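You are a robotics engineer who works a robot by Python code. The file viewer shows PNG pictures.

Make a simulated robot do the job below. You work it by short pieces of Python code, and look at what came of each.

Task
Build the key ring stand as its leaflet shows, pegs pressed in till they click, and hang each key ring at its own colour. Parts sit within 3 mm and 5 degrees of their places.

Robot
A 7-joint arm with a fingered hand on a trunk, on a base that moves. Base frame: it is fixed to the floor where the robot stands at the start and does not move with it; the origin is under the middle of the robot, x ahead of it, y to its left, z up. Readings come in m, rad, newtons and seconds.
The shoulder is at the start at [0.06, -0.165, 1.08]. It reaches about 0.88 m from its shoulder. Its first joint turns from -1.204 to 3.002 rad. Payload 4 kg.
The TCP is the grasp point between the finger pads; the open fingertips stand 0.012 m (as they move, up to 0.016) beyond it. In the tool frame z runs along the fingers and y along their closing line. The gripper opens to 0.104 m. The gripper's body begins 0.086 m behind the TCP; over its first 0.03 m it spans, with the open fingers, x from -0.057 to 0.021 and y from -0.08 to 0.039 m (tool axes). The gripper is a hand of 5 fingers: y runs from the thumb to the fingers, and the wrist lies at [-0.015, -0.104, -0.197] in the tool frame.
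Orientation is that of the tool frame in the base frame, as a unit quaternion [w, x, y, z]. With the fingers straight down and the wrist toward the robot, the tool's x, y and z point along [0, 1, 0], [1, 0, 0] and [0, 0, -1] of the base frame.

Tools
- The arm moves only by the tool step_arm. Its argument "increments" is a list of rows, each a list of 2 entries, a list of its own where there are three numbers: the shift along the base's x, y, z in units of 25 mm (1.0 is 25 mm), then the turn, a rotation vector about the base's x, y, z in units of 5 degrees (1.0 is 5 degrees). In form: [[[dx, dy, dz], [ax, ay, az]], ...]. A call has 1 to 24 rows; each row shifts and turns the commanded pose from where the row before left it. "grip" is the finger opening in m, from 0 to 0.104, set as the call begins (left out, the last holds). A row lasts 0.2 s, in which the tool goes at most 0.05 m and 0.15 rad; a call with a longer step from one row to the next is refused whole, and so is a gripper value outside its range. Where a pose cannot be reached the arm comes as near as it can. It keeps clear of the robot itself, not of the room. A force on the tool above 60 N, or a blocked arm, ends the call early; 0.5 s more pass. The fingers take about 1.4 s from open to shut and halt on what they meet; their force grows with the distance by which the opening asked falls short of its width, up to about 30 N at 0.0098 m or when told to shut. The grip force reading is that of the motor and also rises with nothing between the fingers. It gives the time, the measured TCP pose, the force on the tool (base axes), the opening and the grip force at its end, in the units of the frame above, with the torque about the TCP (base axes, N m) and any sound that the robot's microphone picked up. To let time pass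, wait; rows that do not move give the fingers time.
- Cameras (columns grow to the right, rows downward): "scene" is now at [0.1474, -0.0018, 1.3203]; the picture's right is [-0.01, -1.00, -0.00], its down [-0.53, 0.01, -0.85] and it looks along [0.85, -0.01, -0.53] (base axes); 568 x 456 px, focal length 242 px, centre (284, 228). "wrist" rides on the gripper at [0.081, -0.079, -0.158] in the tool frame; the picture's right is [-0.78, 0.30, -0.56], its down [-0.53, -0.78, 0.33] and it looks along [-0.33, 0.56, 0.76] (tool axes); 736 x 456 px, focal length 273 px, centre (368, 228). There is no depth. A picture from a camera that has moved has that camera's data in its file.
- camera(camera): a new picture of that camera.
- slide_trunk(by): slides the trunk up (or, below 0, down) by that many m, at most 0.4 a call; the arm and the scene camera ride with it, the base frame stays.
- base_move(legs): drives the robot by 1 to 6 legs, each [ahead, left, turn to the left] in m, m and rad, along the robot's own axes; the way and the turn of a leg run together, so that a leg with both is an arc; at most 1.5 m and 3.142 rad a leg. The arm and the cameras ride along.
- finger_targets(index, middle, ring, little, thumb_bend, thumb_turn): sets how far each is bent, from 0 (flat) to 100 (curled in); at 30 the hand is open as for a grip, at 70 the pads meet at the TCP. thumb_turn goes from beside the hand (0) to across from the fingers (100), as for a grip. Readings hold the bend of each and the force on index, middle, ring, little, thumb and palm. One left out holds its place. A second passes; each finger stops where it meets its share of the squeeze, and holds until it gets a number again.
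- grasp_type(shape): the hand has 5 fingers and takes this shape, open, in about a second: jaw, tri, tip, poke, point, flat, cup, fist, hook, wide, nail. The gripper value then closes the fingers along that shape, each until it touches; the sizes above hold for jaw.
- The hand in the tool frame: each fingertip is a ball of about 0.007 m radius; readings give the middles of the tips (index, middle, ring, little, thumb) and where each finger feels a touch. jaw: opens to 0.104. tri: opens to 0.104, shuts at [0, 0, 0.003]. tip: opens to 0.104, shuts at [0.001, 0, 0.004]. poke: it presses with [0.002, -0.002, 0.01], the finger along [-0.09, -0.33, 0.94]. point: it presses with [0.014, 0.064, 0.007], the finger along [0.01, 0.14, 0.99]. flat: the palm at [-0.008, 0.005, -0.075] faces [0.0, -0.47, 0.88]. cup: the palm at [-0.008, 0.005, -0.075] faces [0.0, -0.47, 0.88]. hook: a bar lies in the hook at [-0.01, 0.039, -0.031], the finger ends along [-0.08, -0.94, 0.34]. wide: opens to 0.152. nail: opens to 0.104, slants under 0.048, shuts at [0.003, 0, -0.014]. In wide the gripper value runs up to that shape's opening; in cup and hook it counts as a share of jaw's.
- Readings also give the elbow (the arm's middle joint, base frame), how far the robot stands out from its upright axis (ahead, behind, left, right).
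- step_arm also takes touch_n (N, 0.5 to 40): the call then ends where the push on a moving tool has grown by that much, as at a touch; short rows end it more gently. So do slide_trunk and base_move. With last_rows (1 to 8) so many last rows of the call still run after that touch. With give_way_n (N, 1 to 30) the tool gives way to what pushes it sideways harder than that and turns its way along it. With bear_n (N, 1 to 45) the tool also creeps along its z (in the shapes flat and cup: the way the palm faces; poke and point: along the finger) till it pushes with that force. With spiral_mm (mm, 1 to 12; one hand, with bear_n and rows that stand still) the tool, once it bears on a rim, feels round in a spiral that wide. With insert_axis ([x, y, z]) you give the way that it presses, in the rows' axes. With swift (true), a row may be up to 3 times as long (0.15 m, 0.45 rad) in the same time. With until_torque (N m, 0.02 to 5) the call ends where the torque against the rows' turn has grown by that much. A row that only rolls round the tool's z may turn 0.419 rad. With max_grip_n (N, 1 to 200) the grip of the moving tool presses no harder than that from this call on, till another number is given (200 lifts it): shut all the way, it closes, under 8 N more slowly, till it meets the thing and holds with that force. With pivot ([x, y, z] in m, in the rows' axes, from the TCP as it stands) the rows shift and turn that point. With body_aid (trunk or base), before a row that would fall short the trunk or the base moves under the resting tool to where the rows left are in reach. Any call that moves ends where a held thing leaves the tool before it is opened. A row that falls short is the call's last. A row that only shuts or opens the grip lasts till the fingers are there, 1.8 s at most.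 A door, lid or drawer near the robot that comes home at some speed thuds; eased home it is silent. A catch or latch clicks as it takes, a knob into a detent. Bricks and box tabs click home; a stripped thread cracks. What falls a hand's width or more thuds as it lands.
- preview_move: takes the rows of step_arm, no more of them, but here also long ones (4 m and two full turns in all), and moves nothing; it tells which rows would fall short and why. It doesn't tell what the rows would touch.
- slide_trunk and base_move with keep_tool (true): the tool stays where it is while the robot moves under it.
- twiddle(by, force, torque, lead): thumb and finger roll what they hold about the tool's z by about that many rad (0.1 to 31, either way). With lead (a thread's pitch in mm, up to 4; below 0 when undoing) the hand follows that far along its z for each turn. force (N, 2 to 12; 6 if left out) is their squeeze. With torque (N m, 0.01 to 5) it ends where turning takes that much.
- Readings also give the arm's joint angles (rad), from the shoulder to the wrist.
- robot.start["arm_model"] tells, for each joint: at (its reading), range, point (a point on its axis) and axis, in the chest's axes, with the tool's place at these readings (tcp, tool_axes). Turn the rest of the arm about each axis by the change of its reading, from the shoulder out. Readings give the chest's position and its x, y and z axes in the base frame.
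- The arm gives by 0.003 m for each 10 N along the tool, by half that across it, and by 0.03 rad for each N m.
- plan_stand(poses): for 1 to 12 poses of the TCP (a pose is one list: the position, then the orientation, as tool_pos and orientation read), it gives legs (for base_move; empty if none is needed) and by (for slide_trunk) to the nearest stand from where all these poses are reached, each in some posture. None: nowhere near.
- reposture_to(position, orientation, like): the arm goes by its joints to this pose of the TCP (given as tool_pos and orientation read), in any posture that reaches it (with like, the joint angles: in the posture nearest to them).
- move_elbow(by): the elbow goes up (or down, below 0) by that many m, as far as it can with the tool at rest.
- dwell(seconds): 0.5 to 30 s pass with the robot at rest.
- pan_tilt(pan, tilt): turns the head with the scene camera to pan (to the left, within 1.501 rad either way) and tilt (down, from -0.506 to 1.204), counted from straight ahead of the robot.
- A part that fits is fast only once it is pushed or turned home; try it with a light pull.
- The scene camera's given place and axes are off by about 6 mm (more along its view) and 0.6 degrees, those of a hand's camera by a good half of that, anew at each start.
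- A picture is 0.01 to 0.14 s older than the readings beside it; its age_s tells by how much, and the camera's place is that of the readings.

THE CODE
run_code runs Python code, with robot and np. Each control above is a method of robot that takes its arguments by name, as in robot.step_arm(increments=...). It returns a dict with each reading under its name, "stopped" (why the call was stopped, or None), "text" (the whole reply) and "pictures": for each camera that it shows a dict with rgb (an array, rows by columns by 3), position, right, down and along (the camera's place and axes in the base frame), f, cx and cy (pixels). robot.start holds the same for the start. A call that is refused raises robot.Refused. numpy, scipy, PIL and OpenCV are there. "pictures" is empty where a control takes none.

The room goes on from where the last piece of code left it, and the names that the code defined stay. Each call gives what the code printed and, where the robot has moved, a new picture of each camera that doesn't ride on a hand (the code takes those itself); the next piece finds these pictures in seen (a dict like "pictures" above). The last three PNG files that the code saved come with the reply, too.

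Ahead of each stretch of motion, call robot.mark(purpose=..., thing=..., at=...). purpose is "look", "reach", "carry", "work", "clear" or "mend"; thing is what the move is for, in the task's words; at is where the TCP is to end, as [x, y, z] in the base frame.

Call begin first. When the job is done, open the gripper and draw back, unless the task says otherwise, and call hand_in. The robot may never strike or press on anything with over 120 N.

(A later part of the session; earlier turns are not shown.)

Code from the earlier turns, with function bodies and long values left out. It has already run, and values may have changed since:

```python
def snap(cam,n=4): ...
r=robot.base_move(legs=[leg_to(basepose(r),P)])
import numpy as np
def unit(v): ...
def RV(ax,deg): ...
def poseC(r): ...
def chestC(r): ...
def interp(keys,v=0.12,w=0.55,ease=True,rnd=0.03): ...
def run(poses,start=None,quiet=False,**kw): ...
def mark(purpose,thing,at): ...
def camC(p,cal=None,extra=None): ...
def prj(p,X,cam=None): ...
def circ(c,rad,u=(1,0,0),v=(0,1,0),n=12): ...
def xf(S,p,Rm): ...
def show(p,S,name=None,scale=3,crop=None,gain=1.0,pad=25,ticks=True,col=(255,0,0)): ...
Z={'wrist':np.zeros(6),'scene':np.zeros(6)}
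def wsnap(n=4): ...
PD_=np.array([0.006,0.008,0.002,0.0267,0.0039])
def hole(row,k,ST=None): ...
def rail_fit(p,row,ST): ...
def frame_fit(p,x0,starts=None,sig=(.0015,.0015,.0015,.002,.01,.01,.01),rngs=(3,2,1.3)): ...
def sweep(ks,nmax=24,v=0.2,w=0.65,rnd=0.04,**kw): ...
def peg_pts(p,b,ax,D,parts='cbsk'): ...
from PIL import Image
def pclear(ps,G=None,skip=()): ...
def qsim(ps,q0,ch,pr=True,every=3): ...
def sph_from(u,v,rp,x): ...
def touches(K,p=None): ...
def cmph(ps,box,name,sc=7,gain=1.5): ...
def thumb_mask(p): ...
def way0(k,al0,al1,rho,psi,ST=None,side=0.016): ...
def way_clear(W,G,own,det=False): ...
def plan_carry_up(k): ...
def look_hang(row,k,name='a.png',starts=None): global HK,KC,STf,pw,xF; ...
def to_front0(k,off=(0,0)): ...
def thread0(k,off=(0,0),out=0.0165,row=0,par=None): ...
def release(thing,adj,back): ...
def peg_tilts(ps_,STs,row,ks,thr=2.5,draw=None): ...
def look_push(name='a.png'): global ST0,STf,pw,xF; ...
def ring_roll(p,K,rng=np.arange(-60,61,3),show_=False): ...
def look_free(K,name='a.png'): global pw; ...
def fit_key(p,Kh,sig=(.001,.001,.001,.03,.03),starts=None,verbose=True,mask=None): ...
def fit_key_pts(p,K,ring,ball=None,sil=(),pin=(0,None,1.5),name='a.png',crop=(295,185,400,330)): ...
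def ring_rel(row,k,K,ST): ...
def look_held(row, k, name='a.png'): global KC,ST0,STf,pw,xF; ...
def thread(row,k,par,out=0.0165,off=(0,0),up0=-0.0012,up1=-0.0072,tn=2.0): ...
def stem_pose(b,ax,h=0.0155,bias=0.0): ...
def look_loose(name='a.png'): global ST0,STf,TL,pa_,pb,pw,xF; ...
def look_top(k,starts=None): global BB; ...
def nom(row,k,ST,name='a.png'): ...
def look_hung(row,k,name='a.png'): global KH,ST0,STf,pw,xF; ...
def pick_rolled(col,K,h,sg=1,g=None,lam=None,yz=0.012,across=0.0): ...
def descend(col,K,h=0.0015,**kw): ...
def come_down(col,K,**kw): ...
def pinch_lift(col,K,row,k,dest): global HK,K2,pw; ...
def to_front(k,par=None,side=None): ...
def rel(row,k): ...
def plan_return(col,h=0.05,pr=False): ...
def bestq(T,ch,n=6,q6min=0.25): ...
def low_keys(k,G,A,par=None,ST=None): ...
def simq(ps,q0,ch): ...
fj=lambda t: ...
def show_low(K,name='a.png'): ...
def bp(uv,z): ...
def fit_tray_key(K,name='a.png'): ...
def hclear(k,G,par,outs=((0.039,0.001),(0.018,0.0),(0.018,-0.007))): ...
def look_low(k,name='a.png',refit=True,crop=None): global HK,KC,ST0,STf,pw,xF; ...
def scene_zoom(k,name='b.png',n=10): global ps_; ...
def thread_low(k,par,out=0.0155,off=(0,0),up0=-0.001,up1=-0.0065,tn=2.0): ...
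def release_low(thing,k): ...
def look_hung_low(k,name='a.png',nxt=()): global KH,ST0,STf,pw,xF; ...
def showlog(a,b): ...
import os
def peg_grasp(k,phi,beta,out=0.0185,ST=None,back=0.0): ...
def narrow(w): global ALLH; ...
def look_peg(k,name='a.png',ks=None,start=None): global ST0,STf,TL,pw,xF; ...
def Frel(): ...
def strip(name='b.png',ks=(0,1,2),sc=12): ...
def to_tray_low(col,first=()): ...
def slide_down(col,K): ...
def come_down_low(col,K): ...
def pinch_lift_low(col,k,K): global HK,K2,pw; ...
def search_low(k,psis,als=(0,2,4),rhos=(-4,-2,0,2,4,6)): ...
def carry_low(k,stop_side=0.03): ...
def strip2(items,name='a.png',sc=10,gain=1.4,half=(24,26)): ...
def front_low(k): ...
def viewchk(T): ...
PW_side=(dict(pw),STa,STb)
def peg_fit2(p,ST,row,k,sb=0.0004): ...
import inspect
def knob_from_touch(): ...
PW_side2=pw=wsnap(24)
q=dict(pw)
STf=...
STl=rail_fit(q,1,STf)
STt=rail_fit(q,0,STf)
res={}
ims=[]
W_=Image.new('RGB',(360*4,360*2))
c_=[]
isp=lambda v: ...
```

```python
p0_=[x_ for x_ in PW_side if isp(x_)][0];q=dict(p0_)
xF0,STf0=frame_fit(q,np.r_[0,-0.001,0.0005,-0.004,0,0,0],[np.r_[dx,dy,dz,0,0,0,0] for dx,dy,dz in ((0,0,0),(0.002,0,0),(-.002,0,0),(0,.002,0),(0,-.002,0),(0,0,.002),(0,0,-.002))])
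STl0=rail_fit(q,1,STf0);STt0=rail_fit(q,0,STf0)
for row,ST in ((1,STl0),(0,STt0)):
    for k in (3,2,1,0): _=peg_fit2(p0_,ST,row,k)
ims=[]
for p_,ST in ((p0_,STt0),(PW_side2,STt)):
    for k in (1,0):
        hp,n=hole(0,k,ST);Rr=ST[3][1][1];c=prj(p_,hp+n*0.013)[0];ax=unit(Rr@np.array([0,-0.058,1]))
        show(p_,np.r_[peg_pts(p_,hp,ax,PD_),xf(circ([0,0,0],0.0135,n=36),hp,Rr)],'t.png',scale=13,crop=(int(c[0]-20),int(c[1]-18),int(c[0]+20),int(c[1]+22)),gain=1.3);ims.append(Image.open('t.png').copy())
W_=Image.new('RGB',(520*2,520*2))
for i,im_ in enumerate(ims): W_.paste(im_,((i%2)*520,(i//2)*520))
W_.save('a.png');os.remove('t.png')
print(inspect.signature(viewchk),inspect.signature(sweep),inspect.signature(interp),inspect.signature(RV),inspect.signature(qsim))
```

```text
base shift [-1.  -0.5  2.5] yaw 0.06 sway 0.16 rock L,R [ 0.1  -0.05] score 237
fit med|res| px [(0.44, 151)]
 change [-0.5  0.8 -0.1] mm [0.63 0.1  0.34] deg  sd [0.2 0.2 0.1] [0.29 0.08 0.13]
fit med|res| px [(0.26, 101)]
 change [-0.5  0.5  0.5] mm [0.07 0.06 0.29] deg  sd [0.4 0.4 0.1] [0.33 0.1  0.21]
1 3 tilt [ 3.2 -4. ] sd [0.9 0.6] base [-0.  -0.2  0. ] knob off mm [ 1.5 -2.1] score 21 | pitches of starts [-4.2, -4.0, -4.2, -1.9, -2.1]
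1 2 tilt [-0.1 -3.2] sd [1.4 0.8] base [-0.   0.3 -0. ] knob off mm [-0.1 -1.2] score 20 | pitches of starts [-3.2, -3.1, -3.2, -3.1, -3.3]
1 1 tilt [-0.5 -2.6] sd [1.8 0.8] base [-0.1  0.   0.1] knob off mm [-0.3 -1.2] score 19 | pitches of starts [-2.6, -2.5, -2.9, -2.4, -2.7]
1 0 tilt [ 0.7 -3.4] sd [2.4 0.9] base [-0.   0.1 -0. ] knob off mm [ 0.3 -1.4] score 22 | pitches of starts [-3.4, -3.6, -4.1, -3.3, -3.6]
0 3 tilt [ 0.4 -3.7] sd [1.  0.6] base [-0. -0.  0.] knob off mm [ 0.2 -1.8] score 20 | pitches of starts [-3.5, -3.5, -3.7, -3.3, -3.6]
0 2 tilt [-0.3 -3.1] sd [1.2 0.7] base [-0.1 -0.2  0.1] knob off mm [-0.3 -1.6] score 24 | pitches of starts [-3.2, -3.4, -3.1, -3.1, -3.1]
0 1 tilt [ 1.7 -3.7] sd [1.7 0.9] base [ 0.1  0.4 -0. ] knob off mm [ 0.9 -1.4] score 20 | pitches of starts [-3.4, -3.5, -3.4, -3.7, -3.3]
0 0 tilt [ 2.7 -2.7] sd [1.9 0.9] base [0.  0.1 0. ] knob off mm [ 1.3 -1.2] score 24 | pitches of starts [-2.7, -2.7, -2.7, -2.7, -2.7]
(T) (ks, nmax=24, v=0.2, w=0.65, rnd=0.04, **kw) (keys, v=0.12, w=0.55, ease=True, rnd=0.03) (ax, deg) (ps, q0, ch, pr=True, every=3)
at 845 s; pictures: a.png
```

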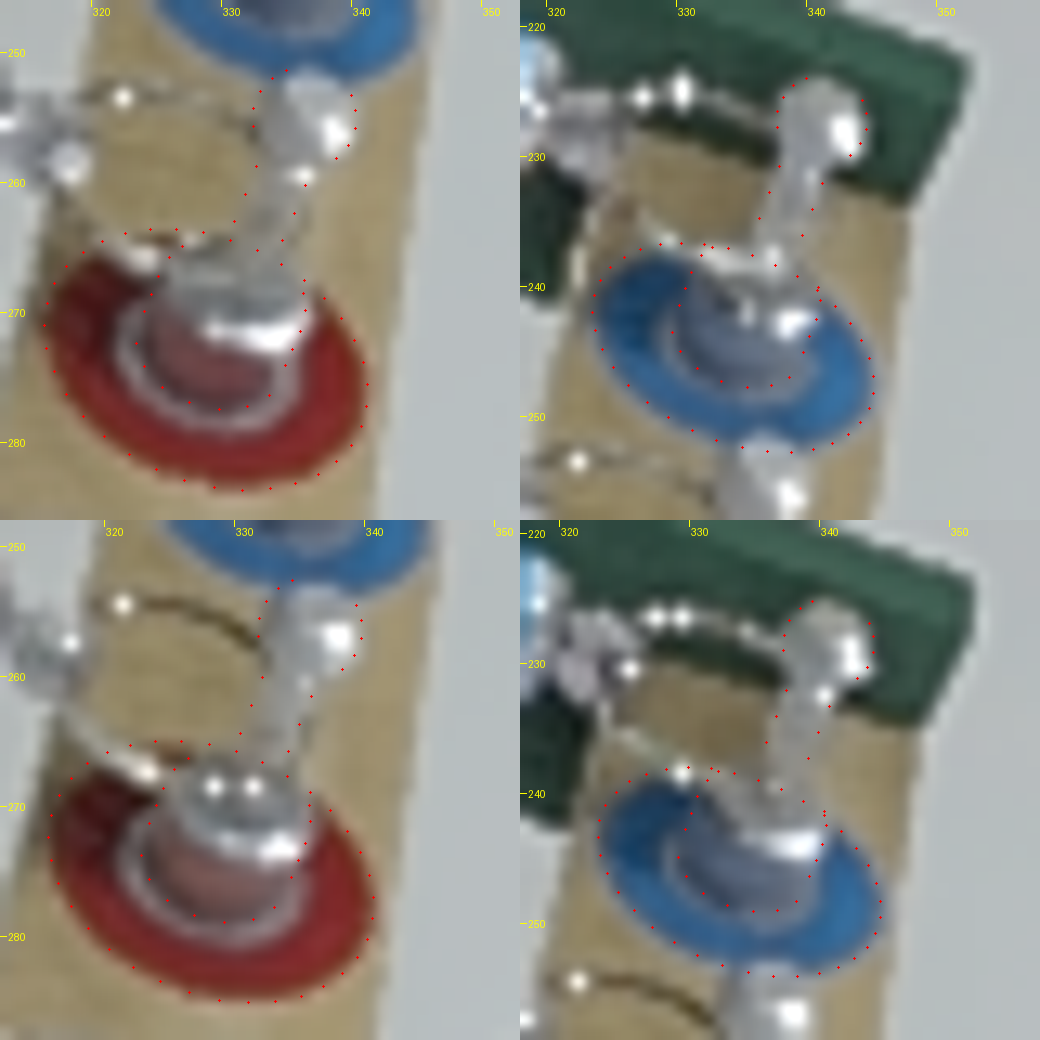

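```python
Tc=poseC(r);camo=np.array([0.081,-0.079,-0.158]);cr=np.array([-0.78,0.30,-0.56]);cd=np.array([-0.53,-0.78,0.33]);ca=np.array([-0.33,0.56,0.76])
from scipy.spatial.transform import Rotation as Ro_
def pix(T,P):
    c=T[0]+T[1]@camo;v=(P-c)@T[1];return np.array([368+273*(v@cr)/(v@ca),228+273*(v@cd)/(v@ca)]),v@ca
def sens(T,row,k):
    ST=STt if row==0 else STl;hp,n=hole(row,k,ST);Rr=ST[3+row][1][1];P=hp+n*0.0267
    u0,z=pix(T,P);J=np.array([pix(T,P+Rr[:,i]*0.001)[0]-u0 for i in range(3)]).T
    # information on yaw (col 0), with length (col 2) as nuisance of 0.4 mm and 0.3 px noise; pitch known to 0.3 mm
    H=J.T@J/0.3**2+np.diag([1e-4,1/0.3**2,1/0.4**2]);return np.sqrt(np.linalg.inv(H)[0,0]),u0,z
msk=pw['mask'];print(msk.shape,msk.dtype,msk.mean(),msk[300,600],msk[100,100])
print('now',sens(Tc,0,0),sens(Tc,1,0))
cands=[]
for ds in (0,-.03,-.06,-.09):
  for dd in (0,.03,-.03):
    for dz in (.10,.13,.16):
      for yaw in (0,-15,-30):
        for pit in (0,15,30):
          Rz=Ro_.from_rotvec([0,0,np.radians(yaw)]).as_matrix();zf=Rz@Tc[1][:,2];ax=unit(np.cross([0,0,1],zf))
          R_=Ro_.from_rotvec(ax*np.radians(pit)).as_matrix()@Rz@Tc[1];T_=(Tc[0]+[ds,dd,dz],R_)
          s0,u0,z0=sens(T_,0,0);s1,u1,z1=sens(T_,1,0)
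          ok=all(25<u[0]<711 and 25<u[1]<431 for u in (u0,u1)) and z0>0 and z1>0
          if ok: cands.append((round(s0,3),round(s1,3),ds,dd,dz,yaw,pit,u0.round().tolist(),u1.round().tolist(),T_))
cands.sort(key=lambda a:a[0]+0.5*a[1]+0.6*np.linalg.norm(a[2:5])+0.001*(abs(a[5])+a[6]))
for c in cands[:15]: print(c[:-1])
```

```text
(456, 736) uint8 53.60215245995423 255 0
now (np.float64(0.8040323459919707), array([344.665 , 226.3394]), np.float64(0.3086586649076472)) (np.float64(0.957847970878375), array([271.1928, 144.0499]), np.float64(0.25712310387753873))
(np.float64(0.291), np.float64(0.211), -0.09, -0.03, 0.1, -30, 0, [230.0, 228.0], [57.0, 140.0])
(np.float64(0.281), np.float64(0.207), -0.09, 0.03, 0.1, -30, 15, [235.0, 213.0], [40.0, 128.0])
(np.float64(0.294), np.float64(0.226), -0.09, 0, 0.1, -30, 15, [245.0, 232.0], [80.0, 164.0])
(np.float64(0.288), np.float64(0.219), -0.09, 0, 0.13, -30, 15, [212.0, 224.0], [37.0, 155.0])
(np.float64(0.335), np.float64(0.248), -0.06, 0, 0.1, -30, 0, [244.0, 183.0], [67.0, 68.0])
(np.float64(0.294), np.float64(0.245), -0.09, 0.03, 0.1, -30, 30, [251.0, 232.0], [98.0, 185.0])
(np.float64(0.311), np.float64(0.246), -0.09, -0.03, 0.1, -30, 15, [254.0, 247.0], [110.0, 191.0])
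(np.float64(0.327), np.float64(0.239), -0.06, -0.03, 0.13, -30, 0, [211.0, 190.0], [39.0, 90.0])
(np.float64(0.339), np.float64(0.258), -0.09, -0.03, 0.1, -15, 0, [220.0, 249.0], [59.0, 149.0])
(np.float64(0.306), np.float64(0.24), -0.09, -0.03, 0.13, -30, 15, [224.0, 240.0], [73.0, 183.0])
(np.float64(0.34), np.float64(0.258), -0.06, -0.03, 0.1, -30, 0, [245.0, 201.0], [92.0, 110.0])
(np.float64(0.293), np.float64(0.246), -0.09, 0.03, 0.13, -30, 30, [222.0, 229.0], [70.0, 183.0])
(np.float64(0.322), np.float64(0.24), -0.06, 0.03, 0.13, -30, 15, [216.0, 176.0], [33.0, 89.0])
(np.float64(0.301), np.float64(0.236), -0.09, -0.03, 0.16, -30, 15, [193.0, 234.0], [36.0, 175.0])
(np.float64(0.351), np.float64(0.259), -0.09, 0, 0.1, -15, 0, [222.0, 226.0], [40.0, 104.0])
at 845 s; pictures: none, as the robot has not moved
```

```python
narrow(0.024)
def mk(ds,dd,dz,yaw,pit):
    Rz=Ro_.from_rotvec([0,0,np.radians(yaw)]).as_matrix();zf=Rz@Tc[1][:,2];ax=unit(np.cross([0,0,1],zf))
    return (Tc[0]+[ds,dd,dz],Ro_.from_rotvec(ax*np.radians(pit)).as_matrix()@Rz@Tc[1])
for prm in ((-.06,-.03,.13,-30,15),(-.09,-.03,.13,-30,15),(-.06,-.03,.13,-30,5),(-.06,-.04,.13,-25,10)):
    Tw=mk(*prm);Tm=mk(prm[0]*0.05,-0.01,prm[2]*0.65,prm[3]*0.2,prm[4]*0.6)
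    ps3=interp([Tc,Tm,Tw],v=0.12,w=0.5,rnd=0.05)
    print(prm,len(ps3),min(pclear(ps3)),sens(Tw,0,0),sens(Tw,1,0));q_=simq(ps3,np.array(r['joint angles']),chestC(r))
```

```text
(-0.06, -0.03, 0.13, -30, 15) 12 (0.024, 'sp3', 47, 0) (np.float64(0.3493882658926617), array([237.4353, 215.2724]), np.float64(0.28010949977345917)) (np.float64(0.27866609935406617), array([100.5639, 156.3291]), np.float64(0.22812121162957105))
   q end [ 1.56  0.12 -1.27  1.5  -2.47  0.91  2.85] elbow [0.69 0.13 1.27] ikerr 0.0001 min clr 0.065 min q6 0.37 margin 0.15 min elbow z 1.14
(-0.09, -0.03, 0.13, -30, 15) 12 (0.024, 'sp3', 47, 0) (np.float64(0.30610069870986545), array([223.5251, 240.3455]), np.float64(0.2643380824684252)) (np.float64(0.24039497680669802), array([ 73.0825, 183.1629]), np.float64(0.2123497943245371))
   q end [ 1.56  0.03 -1.27  1.42 -2.49  0.91  2.85] elbow [0.66 0.13 1.27] ikerr 0.0002 min clr 0.065 min q6 0.37 margin 0.15 min elbow z 1.14
(-0.06, -0.03, 0.13, -30, 5) 12 (0.017, 'leaflet', 12, 5) (np.float64(0.3338257348687094), array([219.5345, 198.8525]), np.float64(0.258549757150956)) (np.float64(0.25058021453392937), array([ 60.8536, 115.1066]), np.float64(0.19277038452916295))
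   q end [ 1.35  0.08 -1.12  1.58 -2.76  0.94  2.72] elbow [0.68 0.12 1.21] ikerr 0.0002 min clr 0.065 min q6 0.30 margin 0.10 min elbow z 1.14
(-0.06, -0.04, 0.13, -25, 10) 12 (0.024, 'sp3', 47, 0) (np.float64(0.36023580040298636), array([228.7826, 220.7133]), np.float64(0.27854368459610745)) (np.float64(0.2821019002168032), array([ 92.3022, 152.3002]), np.float64(0.22199077657873995))
   q end [ 1.48  0.16 -1.22  1.58 -2.52  0.86  2.75] elbow [0.7  0.12 1.25] ikerr 0.0001 min clr 0.065 min q6 0.35 margin 0.25 min elbow z 1.14
at 845 s; pictures: none, as the robot has not moved
```

```python
prm=(-.07,-.04,.13,-25,12);Tw=mk(*prm);Tm=mk(prm[0]*0.05,-0.01,prm[2]*0.65,prm[3]*0.2,prm[4]*0.6)
ps3=interp([Tc,Tm,Tw],v=0.12,w=0.45,rnd=0.05);print(len(ps3),min(pclear(ps3)));q_=simq(ps3,np.array(r['joint angles']),chestC(r))
mark('clear','key ring stand',Tw[0])
run(ps3,grip=0.03,max_grip_n=200)
print(r['stopped'],Frel())
PW_top=pw=wsnap(24);q=dict(pw)
xF,STf2=frame_fit(q,np.r_[0,-0.001,0.0005,-0.004,0,0,0],[np.r_[dx,dy,dz,0,0,0,0] for dx,dy,dz in ((0,0,0),(0.002,0,0),(-.002,0,0),(0,.002,0),(0,-.002,0),(0,0,.002),(0,0,-.002))])
STl2=rail_fit(q,1,STf2);STt2=rail_fit(q,0,STf2)
res={}
for row,ST in ((1,STl2),(0,STt2)):
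    for k in (3,2,1,0):
        try: res[row,k]=peg_fit2(pw,ST,row,k)
        except Exception as e: print(row,k,e)
Image.fromarray(np.clip(pw['rgb'].astype(float)*1.2,0,255).astype(np.uint8)).resize((1472,912),Image.BICUBIC).save('b.png')
```

```text
12 (0.024, 'sp3', 47, 0)
   q end [ 1.52  0.13 -1.25  1.54 -2.48  0.85  2.77] elbow [0.69 0.13 1.26] ikerr 0.0002 min clr 0.065 min q6 0.36 margin 0.23 min elbow z 1.14
stopped None | tcpC [0.2734 0.3643 1.2704] F [ 0.5628 -0.1525  0.4   ] M [-0.0261 -0.0178 -0.03  ] w 0.0287 gf 0.1
  axesC [-0.086 -0.438 -0.895] [-0.992 -0.043  0.116] [-0.089  0.898 -0.431] q [1.477, 0.126, -1.208, 1.555, -2.503, 0.878, 2.747]
  ff [0.0, 0.1, 0.0, 0.0, 0.0, 0.0] bend [58.0, 93.0, 95.0, 96.0, 59.0, 100.0] baseC [ 0.5019 -0.2756] 90.3 chestz 1.2763 elbowC [0.6895 0.1242 1.2505]
  >> joints allow a turn about the tool's z of: [0.175, -1.92]
None [0.5 0.4 0.2]
 base shift [-0.7  0.6  1.6] yaw -0.16 sway 0.12 rock L,R [-0.27 -0.13] score 213
fit med|res| px [(0.41, 104)]
 change [-0.3  0.5 -0.7] mm [0.31 0.14 0.01] deg  sd [0.2 0.6 0.6] [0.3  0.21 0.23]
fit med|res| px [(0.37, 150)]
 change [-0.3  0.5  0.2] mm [0.57 0.17 0.11] deg  sd [0.1 0.4 0.2] [0.32 0.12 0.23]
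1 3 tilt [ 0.  -3.2] sd [3.4 8.6] base [0. 0. 0.] knob off mm [ 0.  -1.5] score 0 | pitches of starts [-3.2, -4.0, -5.2, -1.1, -3.2]
1 2 tilt [-0.2 -2.5] sd [2.7 5.1] base [ 0.  -0.1  0.1] knob off mm [-0.1 -1.2] score 7 | pitches of starts [-1.6, -1.8, -2.5, -0.8, -1.7]
1 1 tilt [-0.3 -2.5] sd [0.7 1.4] base [ 0.  0. -0.] knob off mm [-0.1 -1.1] score 23 | pitches of starts [-2.5, -5.5, -2.5, -2.5, -2.6]
1 0 tilt [ 1.  -2.4] sd [1.  1.6] base [-0.1 -0.   0.1] knob off mm [ 0.3 -1.2] score 18 | pitches of starts [-3.2, -2.4, -3.4, -2.9, -3.9]
0 3 tilt [ 0.  -2.5] sd [0.5 0.9] base [-0.1  0.1 -0.1] knob off mm [-0.1 -1. ] score 22 | pitches of starts [-2.6, -2.5, -2.7, -2.6, -2.7]
0 2 tilt [-0.4 -3.1] sd [0.6 1. ] base [ 0.1 -0.1  0. ] knob off mm [-0.1 -1.5] score 23 | pitches of starts [-3.1, -3.1, -3.1, -3.0, -3.1]
0 1 tilt [ 0.3 -1.1] sd [0.8 1. ] base [-0.2  0.1 -0. ] knob off mm [-0.  -0.4] score 23 | pitches of starts [-1.0, -5.3, -1.1, -0.9, -1.0]
0 0 tilt [ 1.2 -2.1] sd [1.2 1.2] base [ 0.1  0.1 -0.1] knob off mm [ 0.7 -0.9] score 22 | pitches of starts [-2.2, -2.1, -2.5, -2.1, -2.5]
at 848 s; pictures: scene, b.png
```

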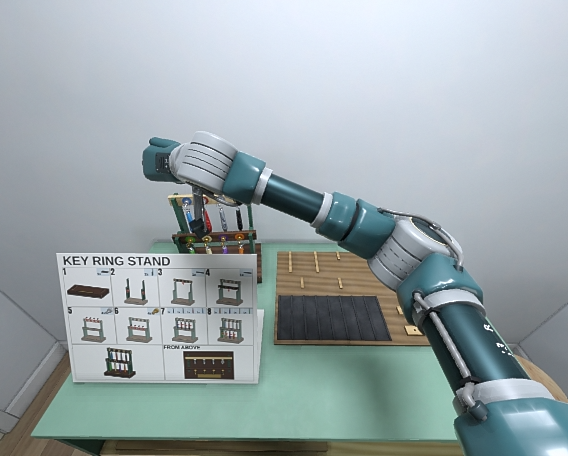

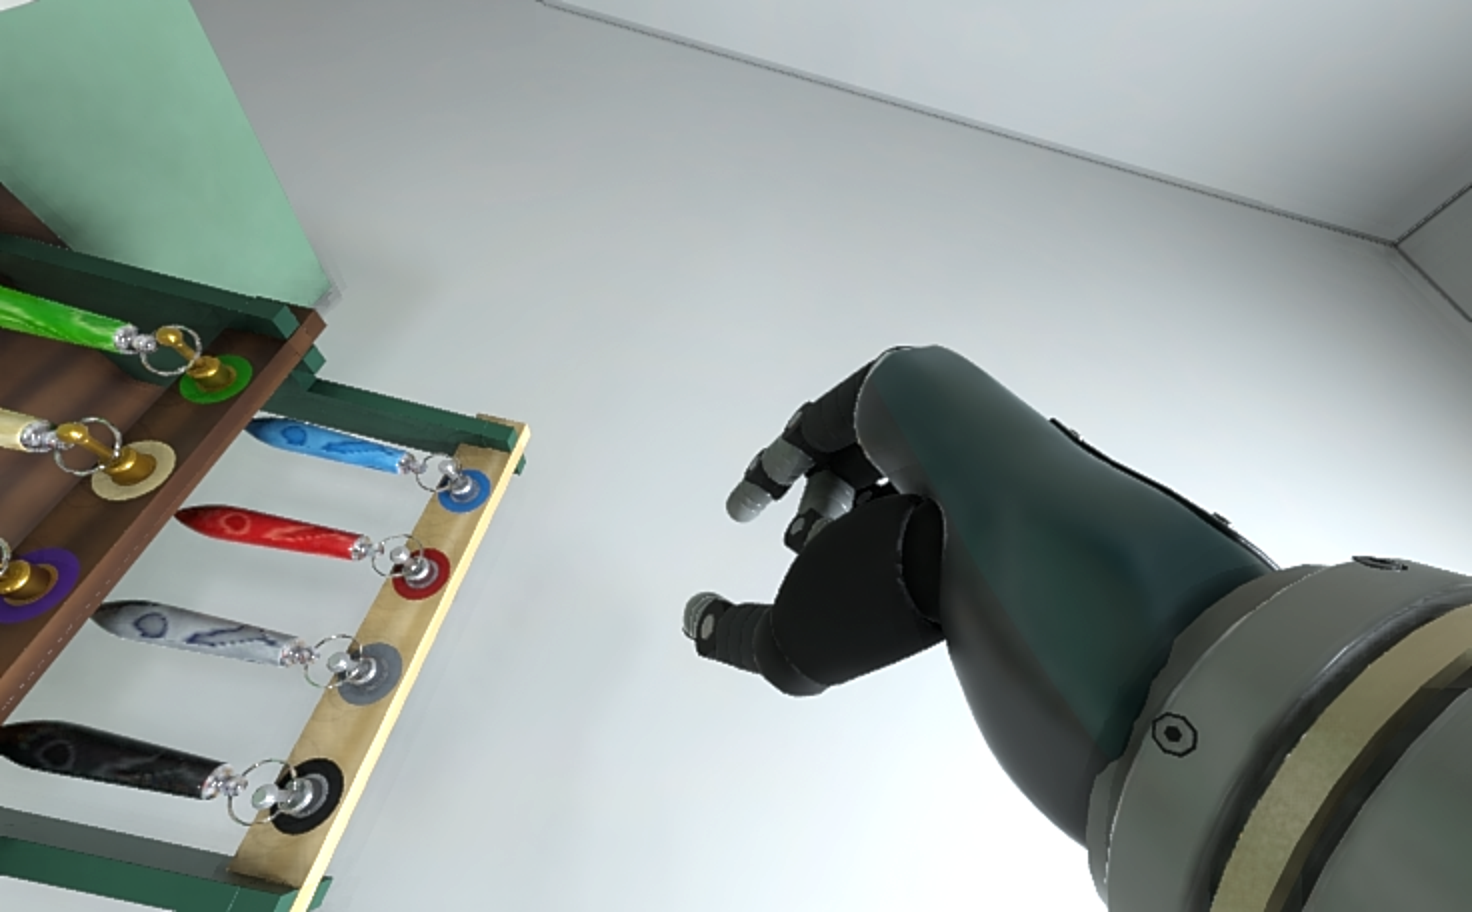

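```python
Tc=poseC(r);narrow(0.024)
for prm in ((.28,-.12,.0,-15,0),(.28,-.12,.0,-10,10),(.30,-.10,.0,-20,10),(.25,-.12,0.0,0,5),(.3,-.12,-.02,-5,15)):
    Te=mk(*prm);ps4=interp([Tc,Te],v=0.16,w=0.45,rnd=0.05)
    print(prm,len(ps4),min(pclear(ps4)),pclear(ps4)[-1]);q_=simq(ps4,np.array(r['joint angles']),chestC(r))
```

```text
(0.28, -0.12, 0.0, -15, 0) 13 (0.1, 'leaflet', 12, 0) (0.142, 'leaflet', 29, 12)
   q end [ 1.3   0.89 -0.95  2.39 -2.43  1.18  2.92] elbow [0.92 0.01 1.23] ikerr 0.0002 min clr 0.14 min q6 0.89 margin 0.08 min elbow z 1.23
(0.28, -0.12, 0.0, -10, 10) 13 (0.1, 'leaflet', 12, 0) (0.144, 'leaflet', 24, 12)
   q end [ 1.39  0.92 -0.95  2.29 -2.1   1.11  2.83] elbow [0.93 0.01 1.25] ikerr 0.0000 min clr 0.141 min q6 0.88 margin 0.15 min elbow z 1.24
(0.3, -0.1, 0.0, -20, 10) 13 (0.1, 'leaflet', 12, 0) (0.155, 'leaflet', 29, 12)
   q end [ 1.36  0.86 -0.91  2.26 -2.25  1.27  2.93] elbow [0.91 0.02 1.24] ikerr 0.0002 min clr 0.141 min q6 0.89 margin 0.07 min elbow z 1.24
(0.25, -0.12, 0.0, 0, 5) 12 (0.1, 'leaflet', 12, 0) (0.128, 'leaflet', 24, 11)
   q end [ 1.39  0.93 -1.01  2.27 -2.07  0.92  2.68] elbow [0.93 0.   1.25] ikerr 0.0001 min clr 0.141 min q6 0.88 margin 0.23 min elbow z 1.24
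(0.3, -0.12, -0.02, -5, 15) 14 (0.1, 'leaflet', 12, 0) (0.142, 'leaflet', 25, 13)
   q end [ 1.38  1.03 -0.97  2.23 -1.88  0.99  2.65] elbow [ 0.95 -0.02  1.25] ikerr 0.0001 min clr 0.141 min q6 0.88 margin 0.22 min elbow z 1.24
at 848 s; pictures: none, as the robot has not moved
```

```python
Te=mk(.3,-.12,-.01,-3,15);ps4=interp([Tc,Te],v=0.16,w=0.45,rnd=0.05)
print(min(pclear(ps4)));q_=simq(ps4,np.array(r['joint angles']),chestC(r))
mark('clear','key ring stand',Te[0])
run(ps4,grip=0.104)
print(r['stopped'],r['text'][-250:])
sc=snap('scene',16)
im=np.clip(sc['rgb'].astype(float)*1.15,0,255).astype(np.uint8)
Image.fromarray(im[180:300,150:290]).resize((1120,960),Image.BICUBIC).save('a.png')
Image.fromarray(im[245:390,45:275]).resize((1380,870),Image.BICUBIC).save('b.png')
pw=wsnap(10);Image.fromarray(np.clip(pw['rgb'].astype(float)*1.2,0,255).astype(np.uint8)).resize((1472,912),Image.BICUBIC).save('c.png')
```

```text
(0.1, 'leaflet', 12, 0)
   q end [ 1.4   1.03 -0.96  2.21 -1.8   0.99  2.59] elbow [ 0.95 -0.02  1.25] ikerr 0.0001 min clr 0.141 min q6 0.88 margin 0.24 min elbow z 1.25
stopped None | tcpC [0.5745 0.2454 1.2596] F [-0.2614 -0.1779 -0.2   ] M [-0.0247  0.0138  0.02  ] w 0.0985 gf 0.1
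  axesC [-0.098 -0.649 -0.755] [-0.994  0.031  0.102] [-0.043  0.76  -0.648] q [1.4, 1.018, -0.951, 2.199, -1.801, 0.993, 2.58]
  ff [0.0, 0.0, 0.0, 0.0, 0.1, 0.0] bend [30.0, 93.0, 95.0, 96.0, 34.0, 98.0] baseC [ 0.5018 -0.2756] 90.3 chestz 1.2726 elbowC [ 0.9514 -0.0236  1.2501]
  >> joints allow a turn about the tool's z of: [0.873, -4.887]
None  0.142]
robot x, y, heading: [0.7024, -0.7411, 1.3]
stands out: [0.536, 0.24, 0.24, 0.525]
chest position: [0.7076, -0.7407, 1.2726]
chest axes: [[0.2671, 0.9637, -0.0021], [-0.9637, 0.2671, 0.0028], [0.0033, 0.0013, 1.0]]
head pan, tilt: [0.0, 0.66]
at 851 s; pictures: scene, a.png, b.png, c.png
```

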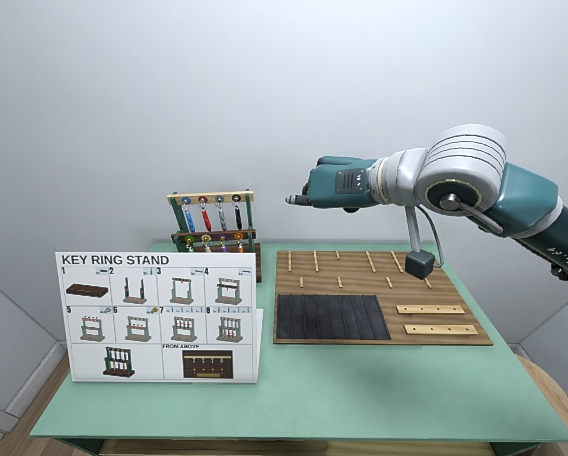

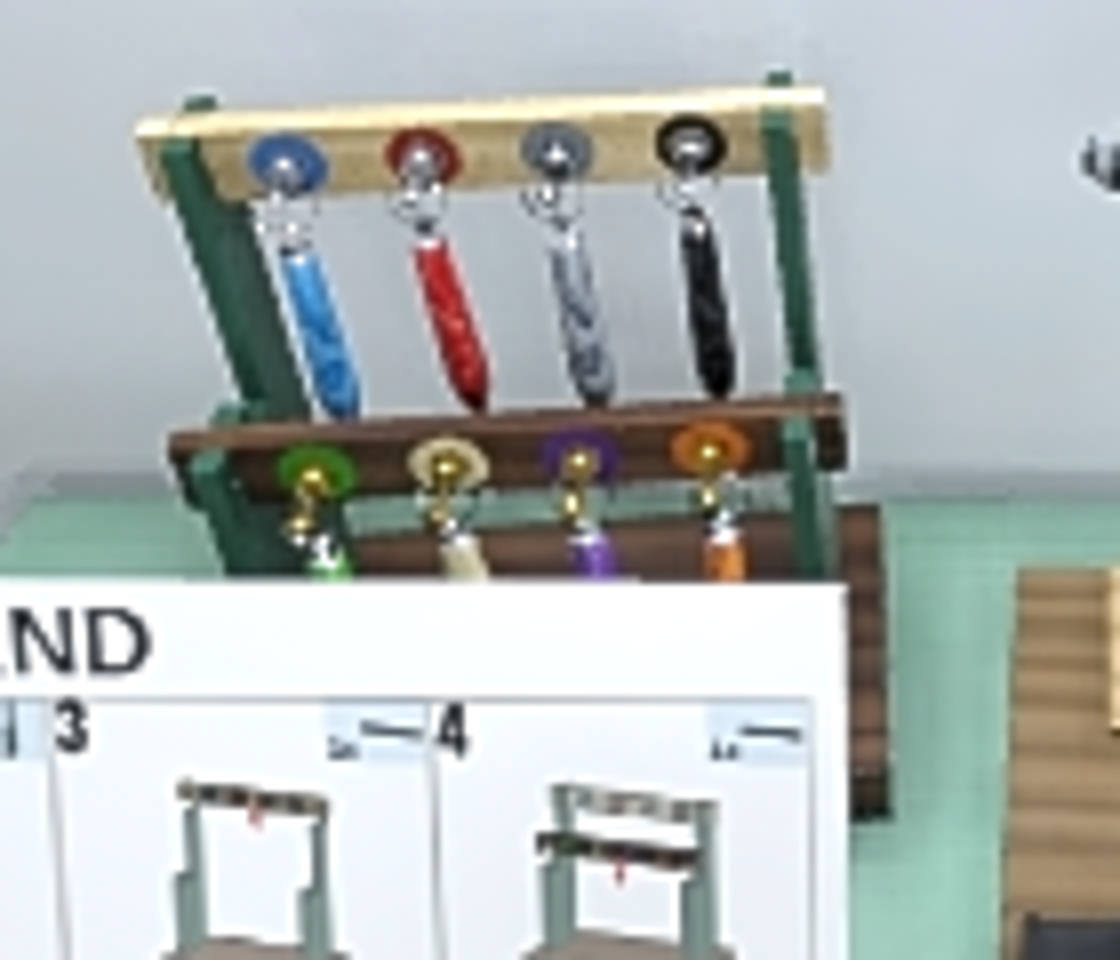

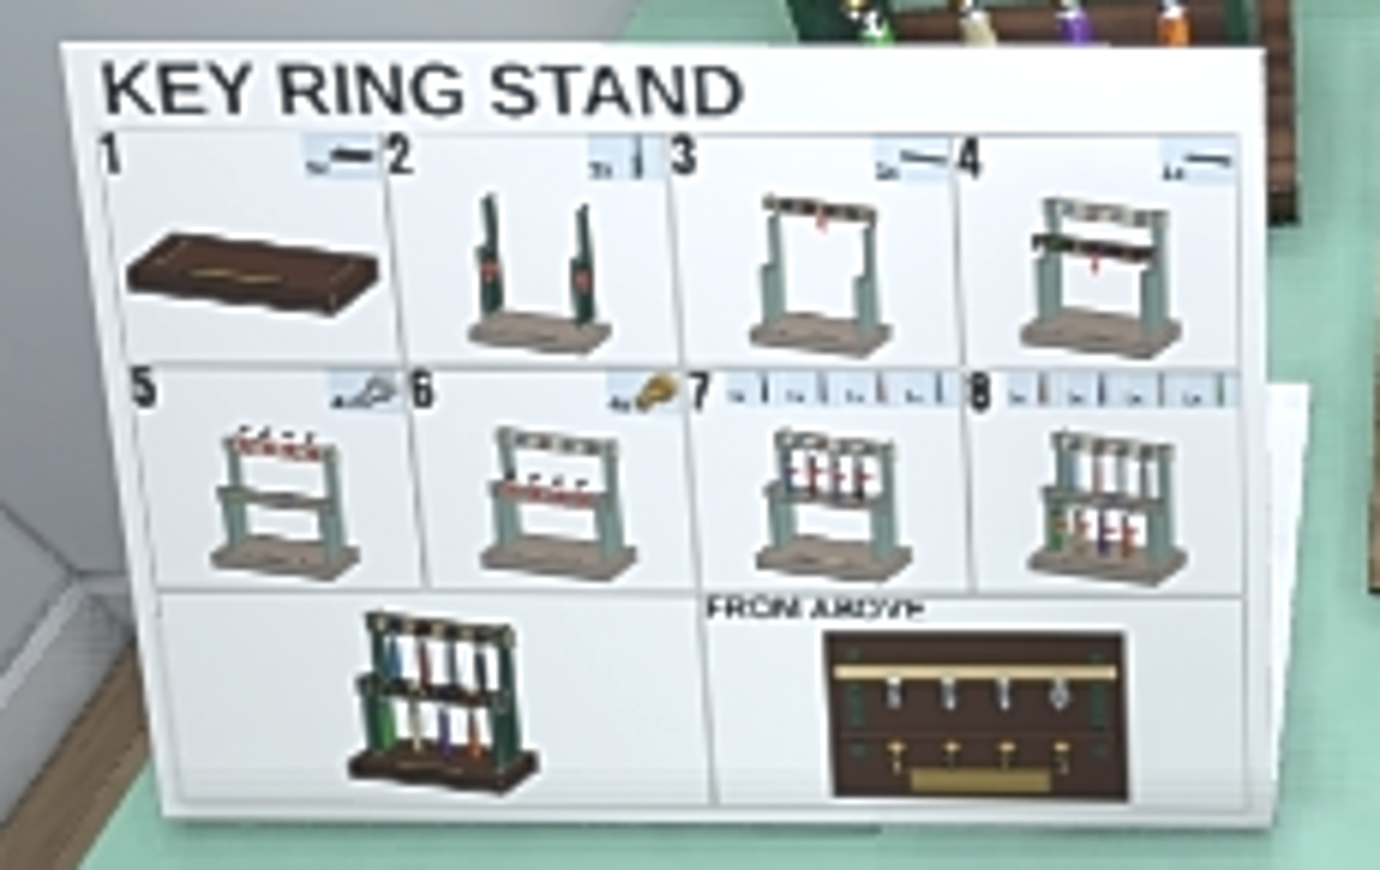

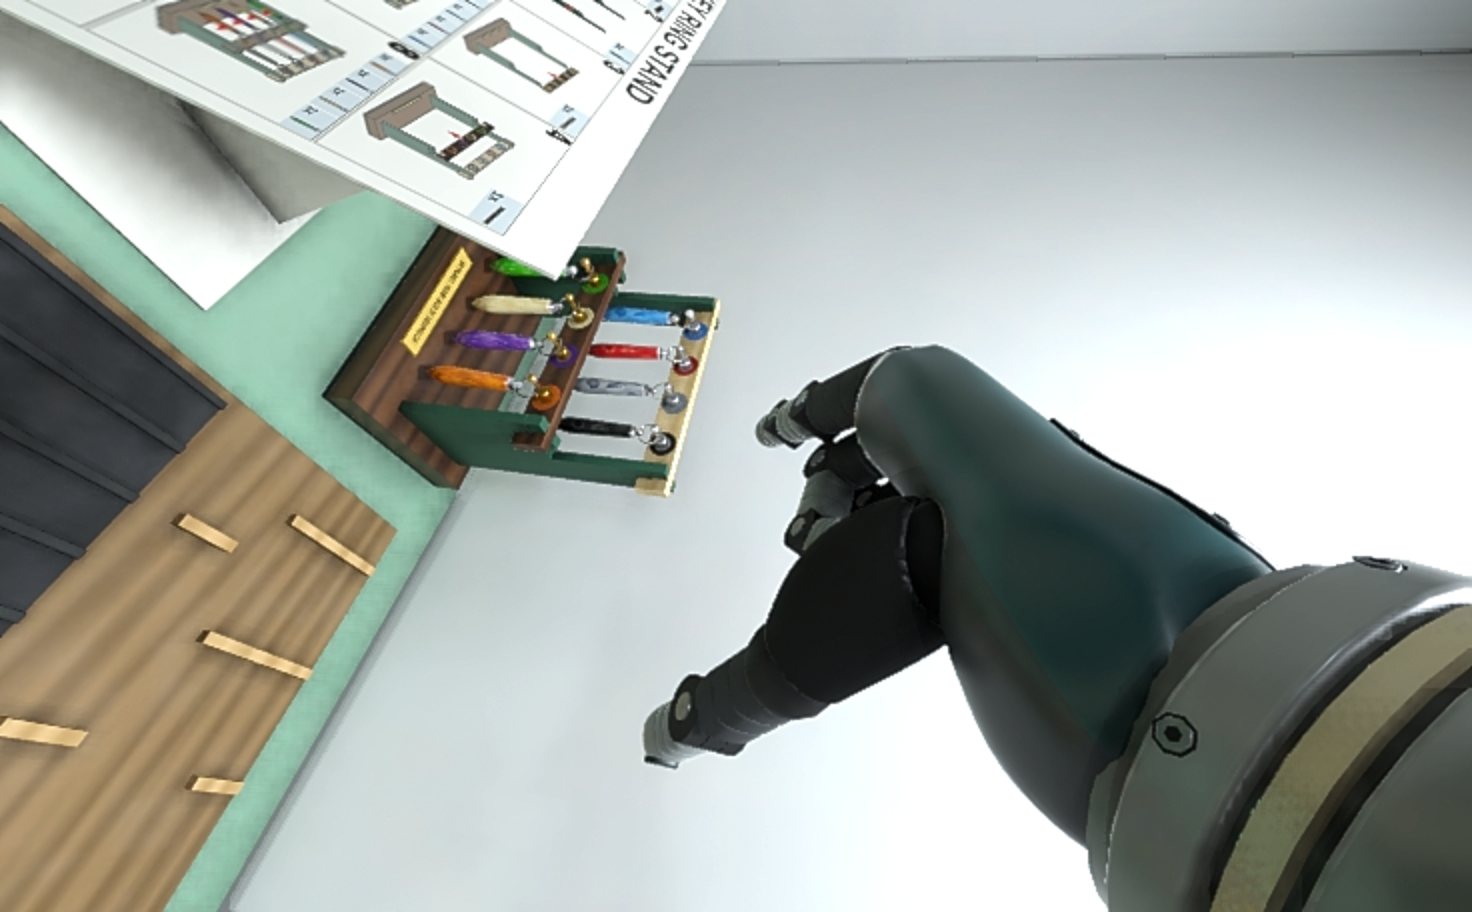

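Request:
hand_in()

```text
Handed in.
```

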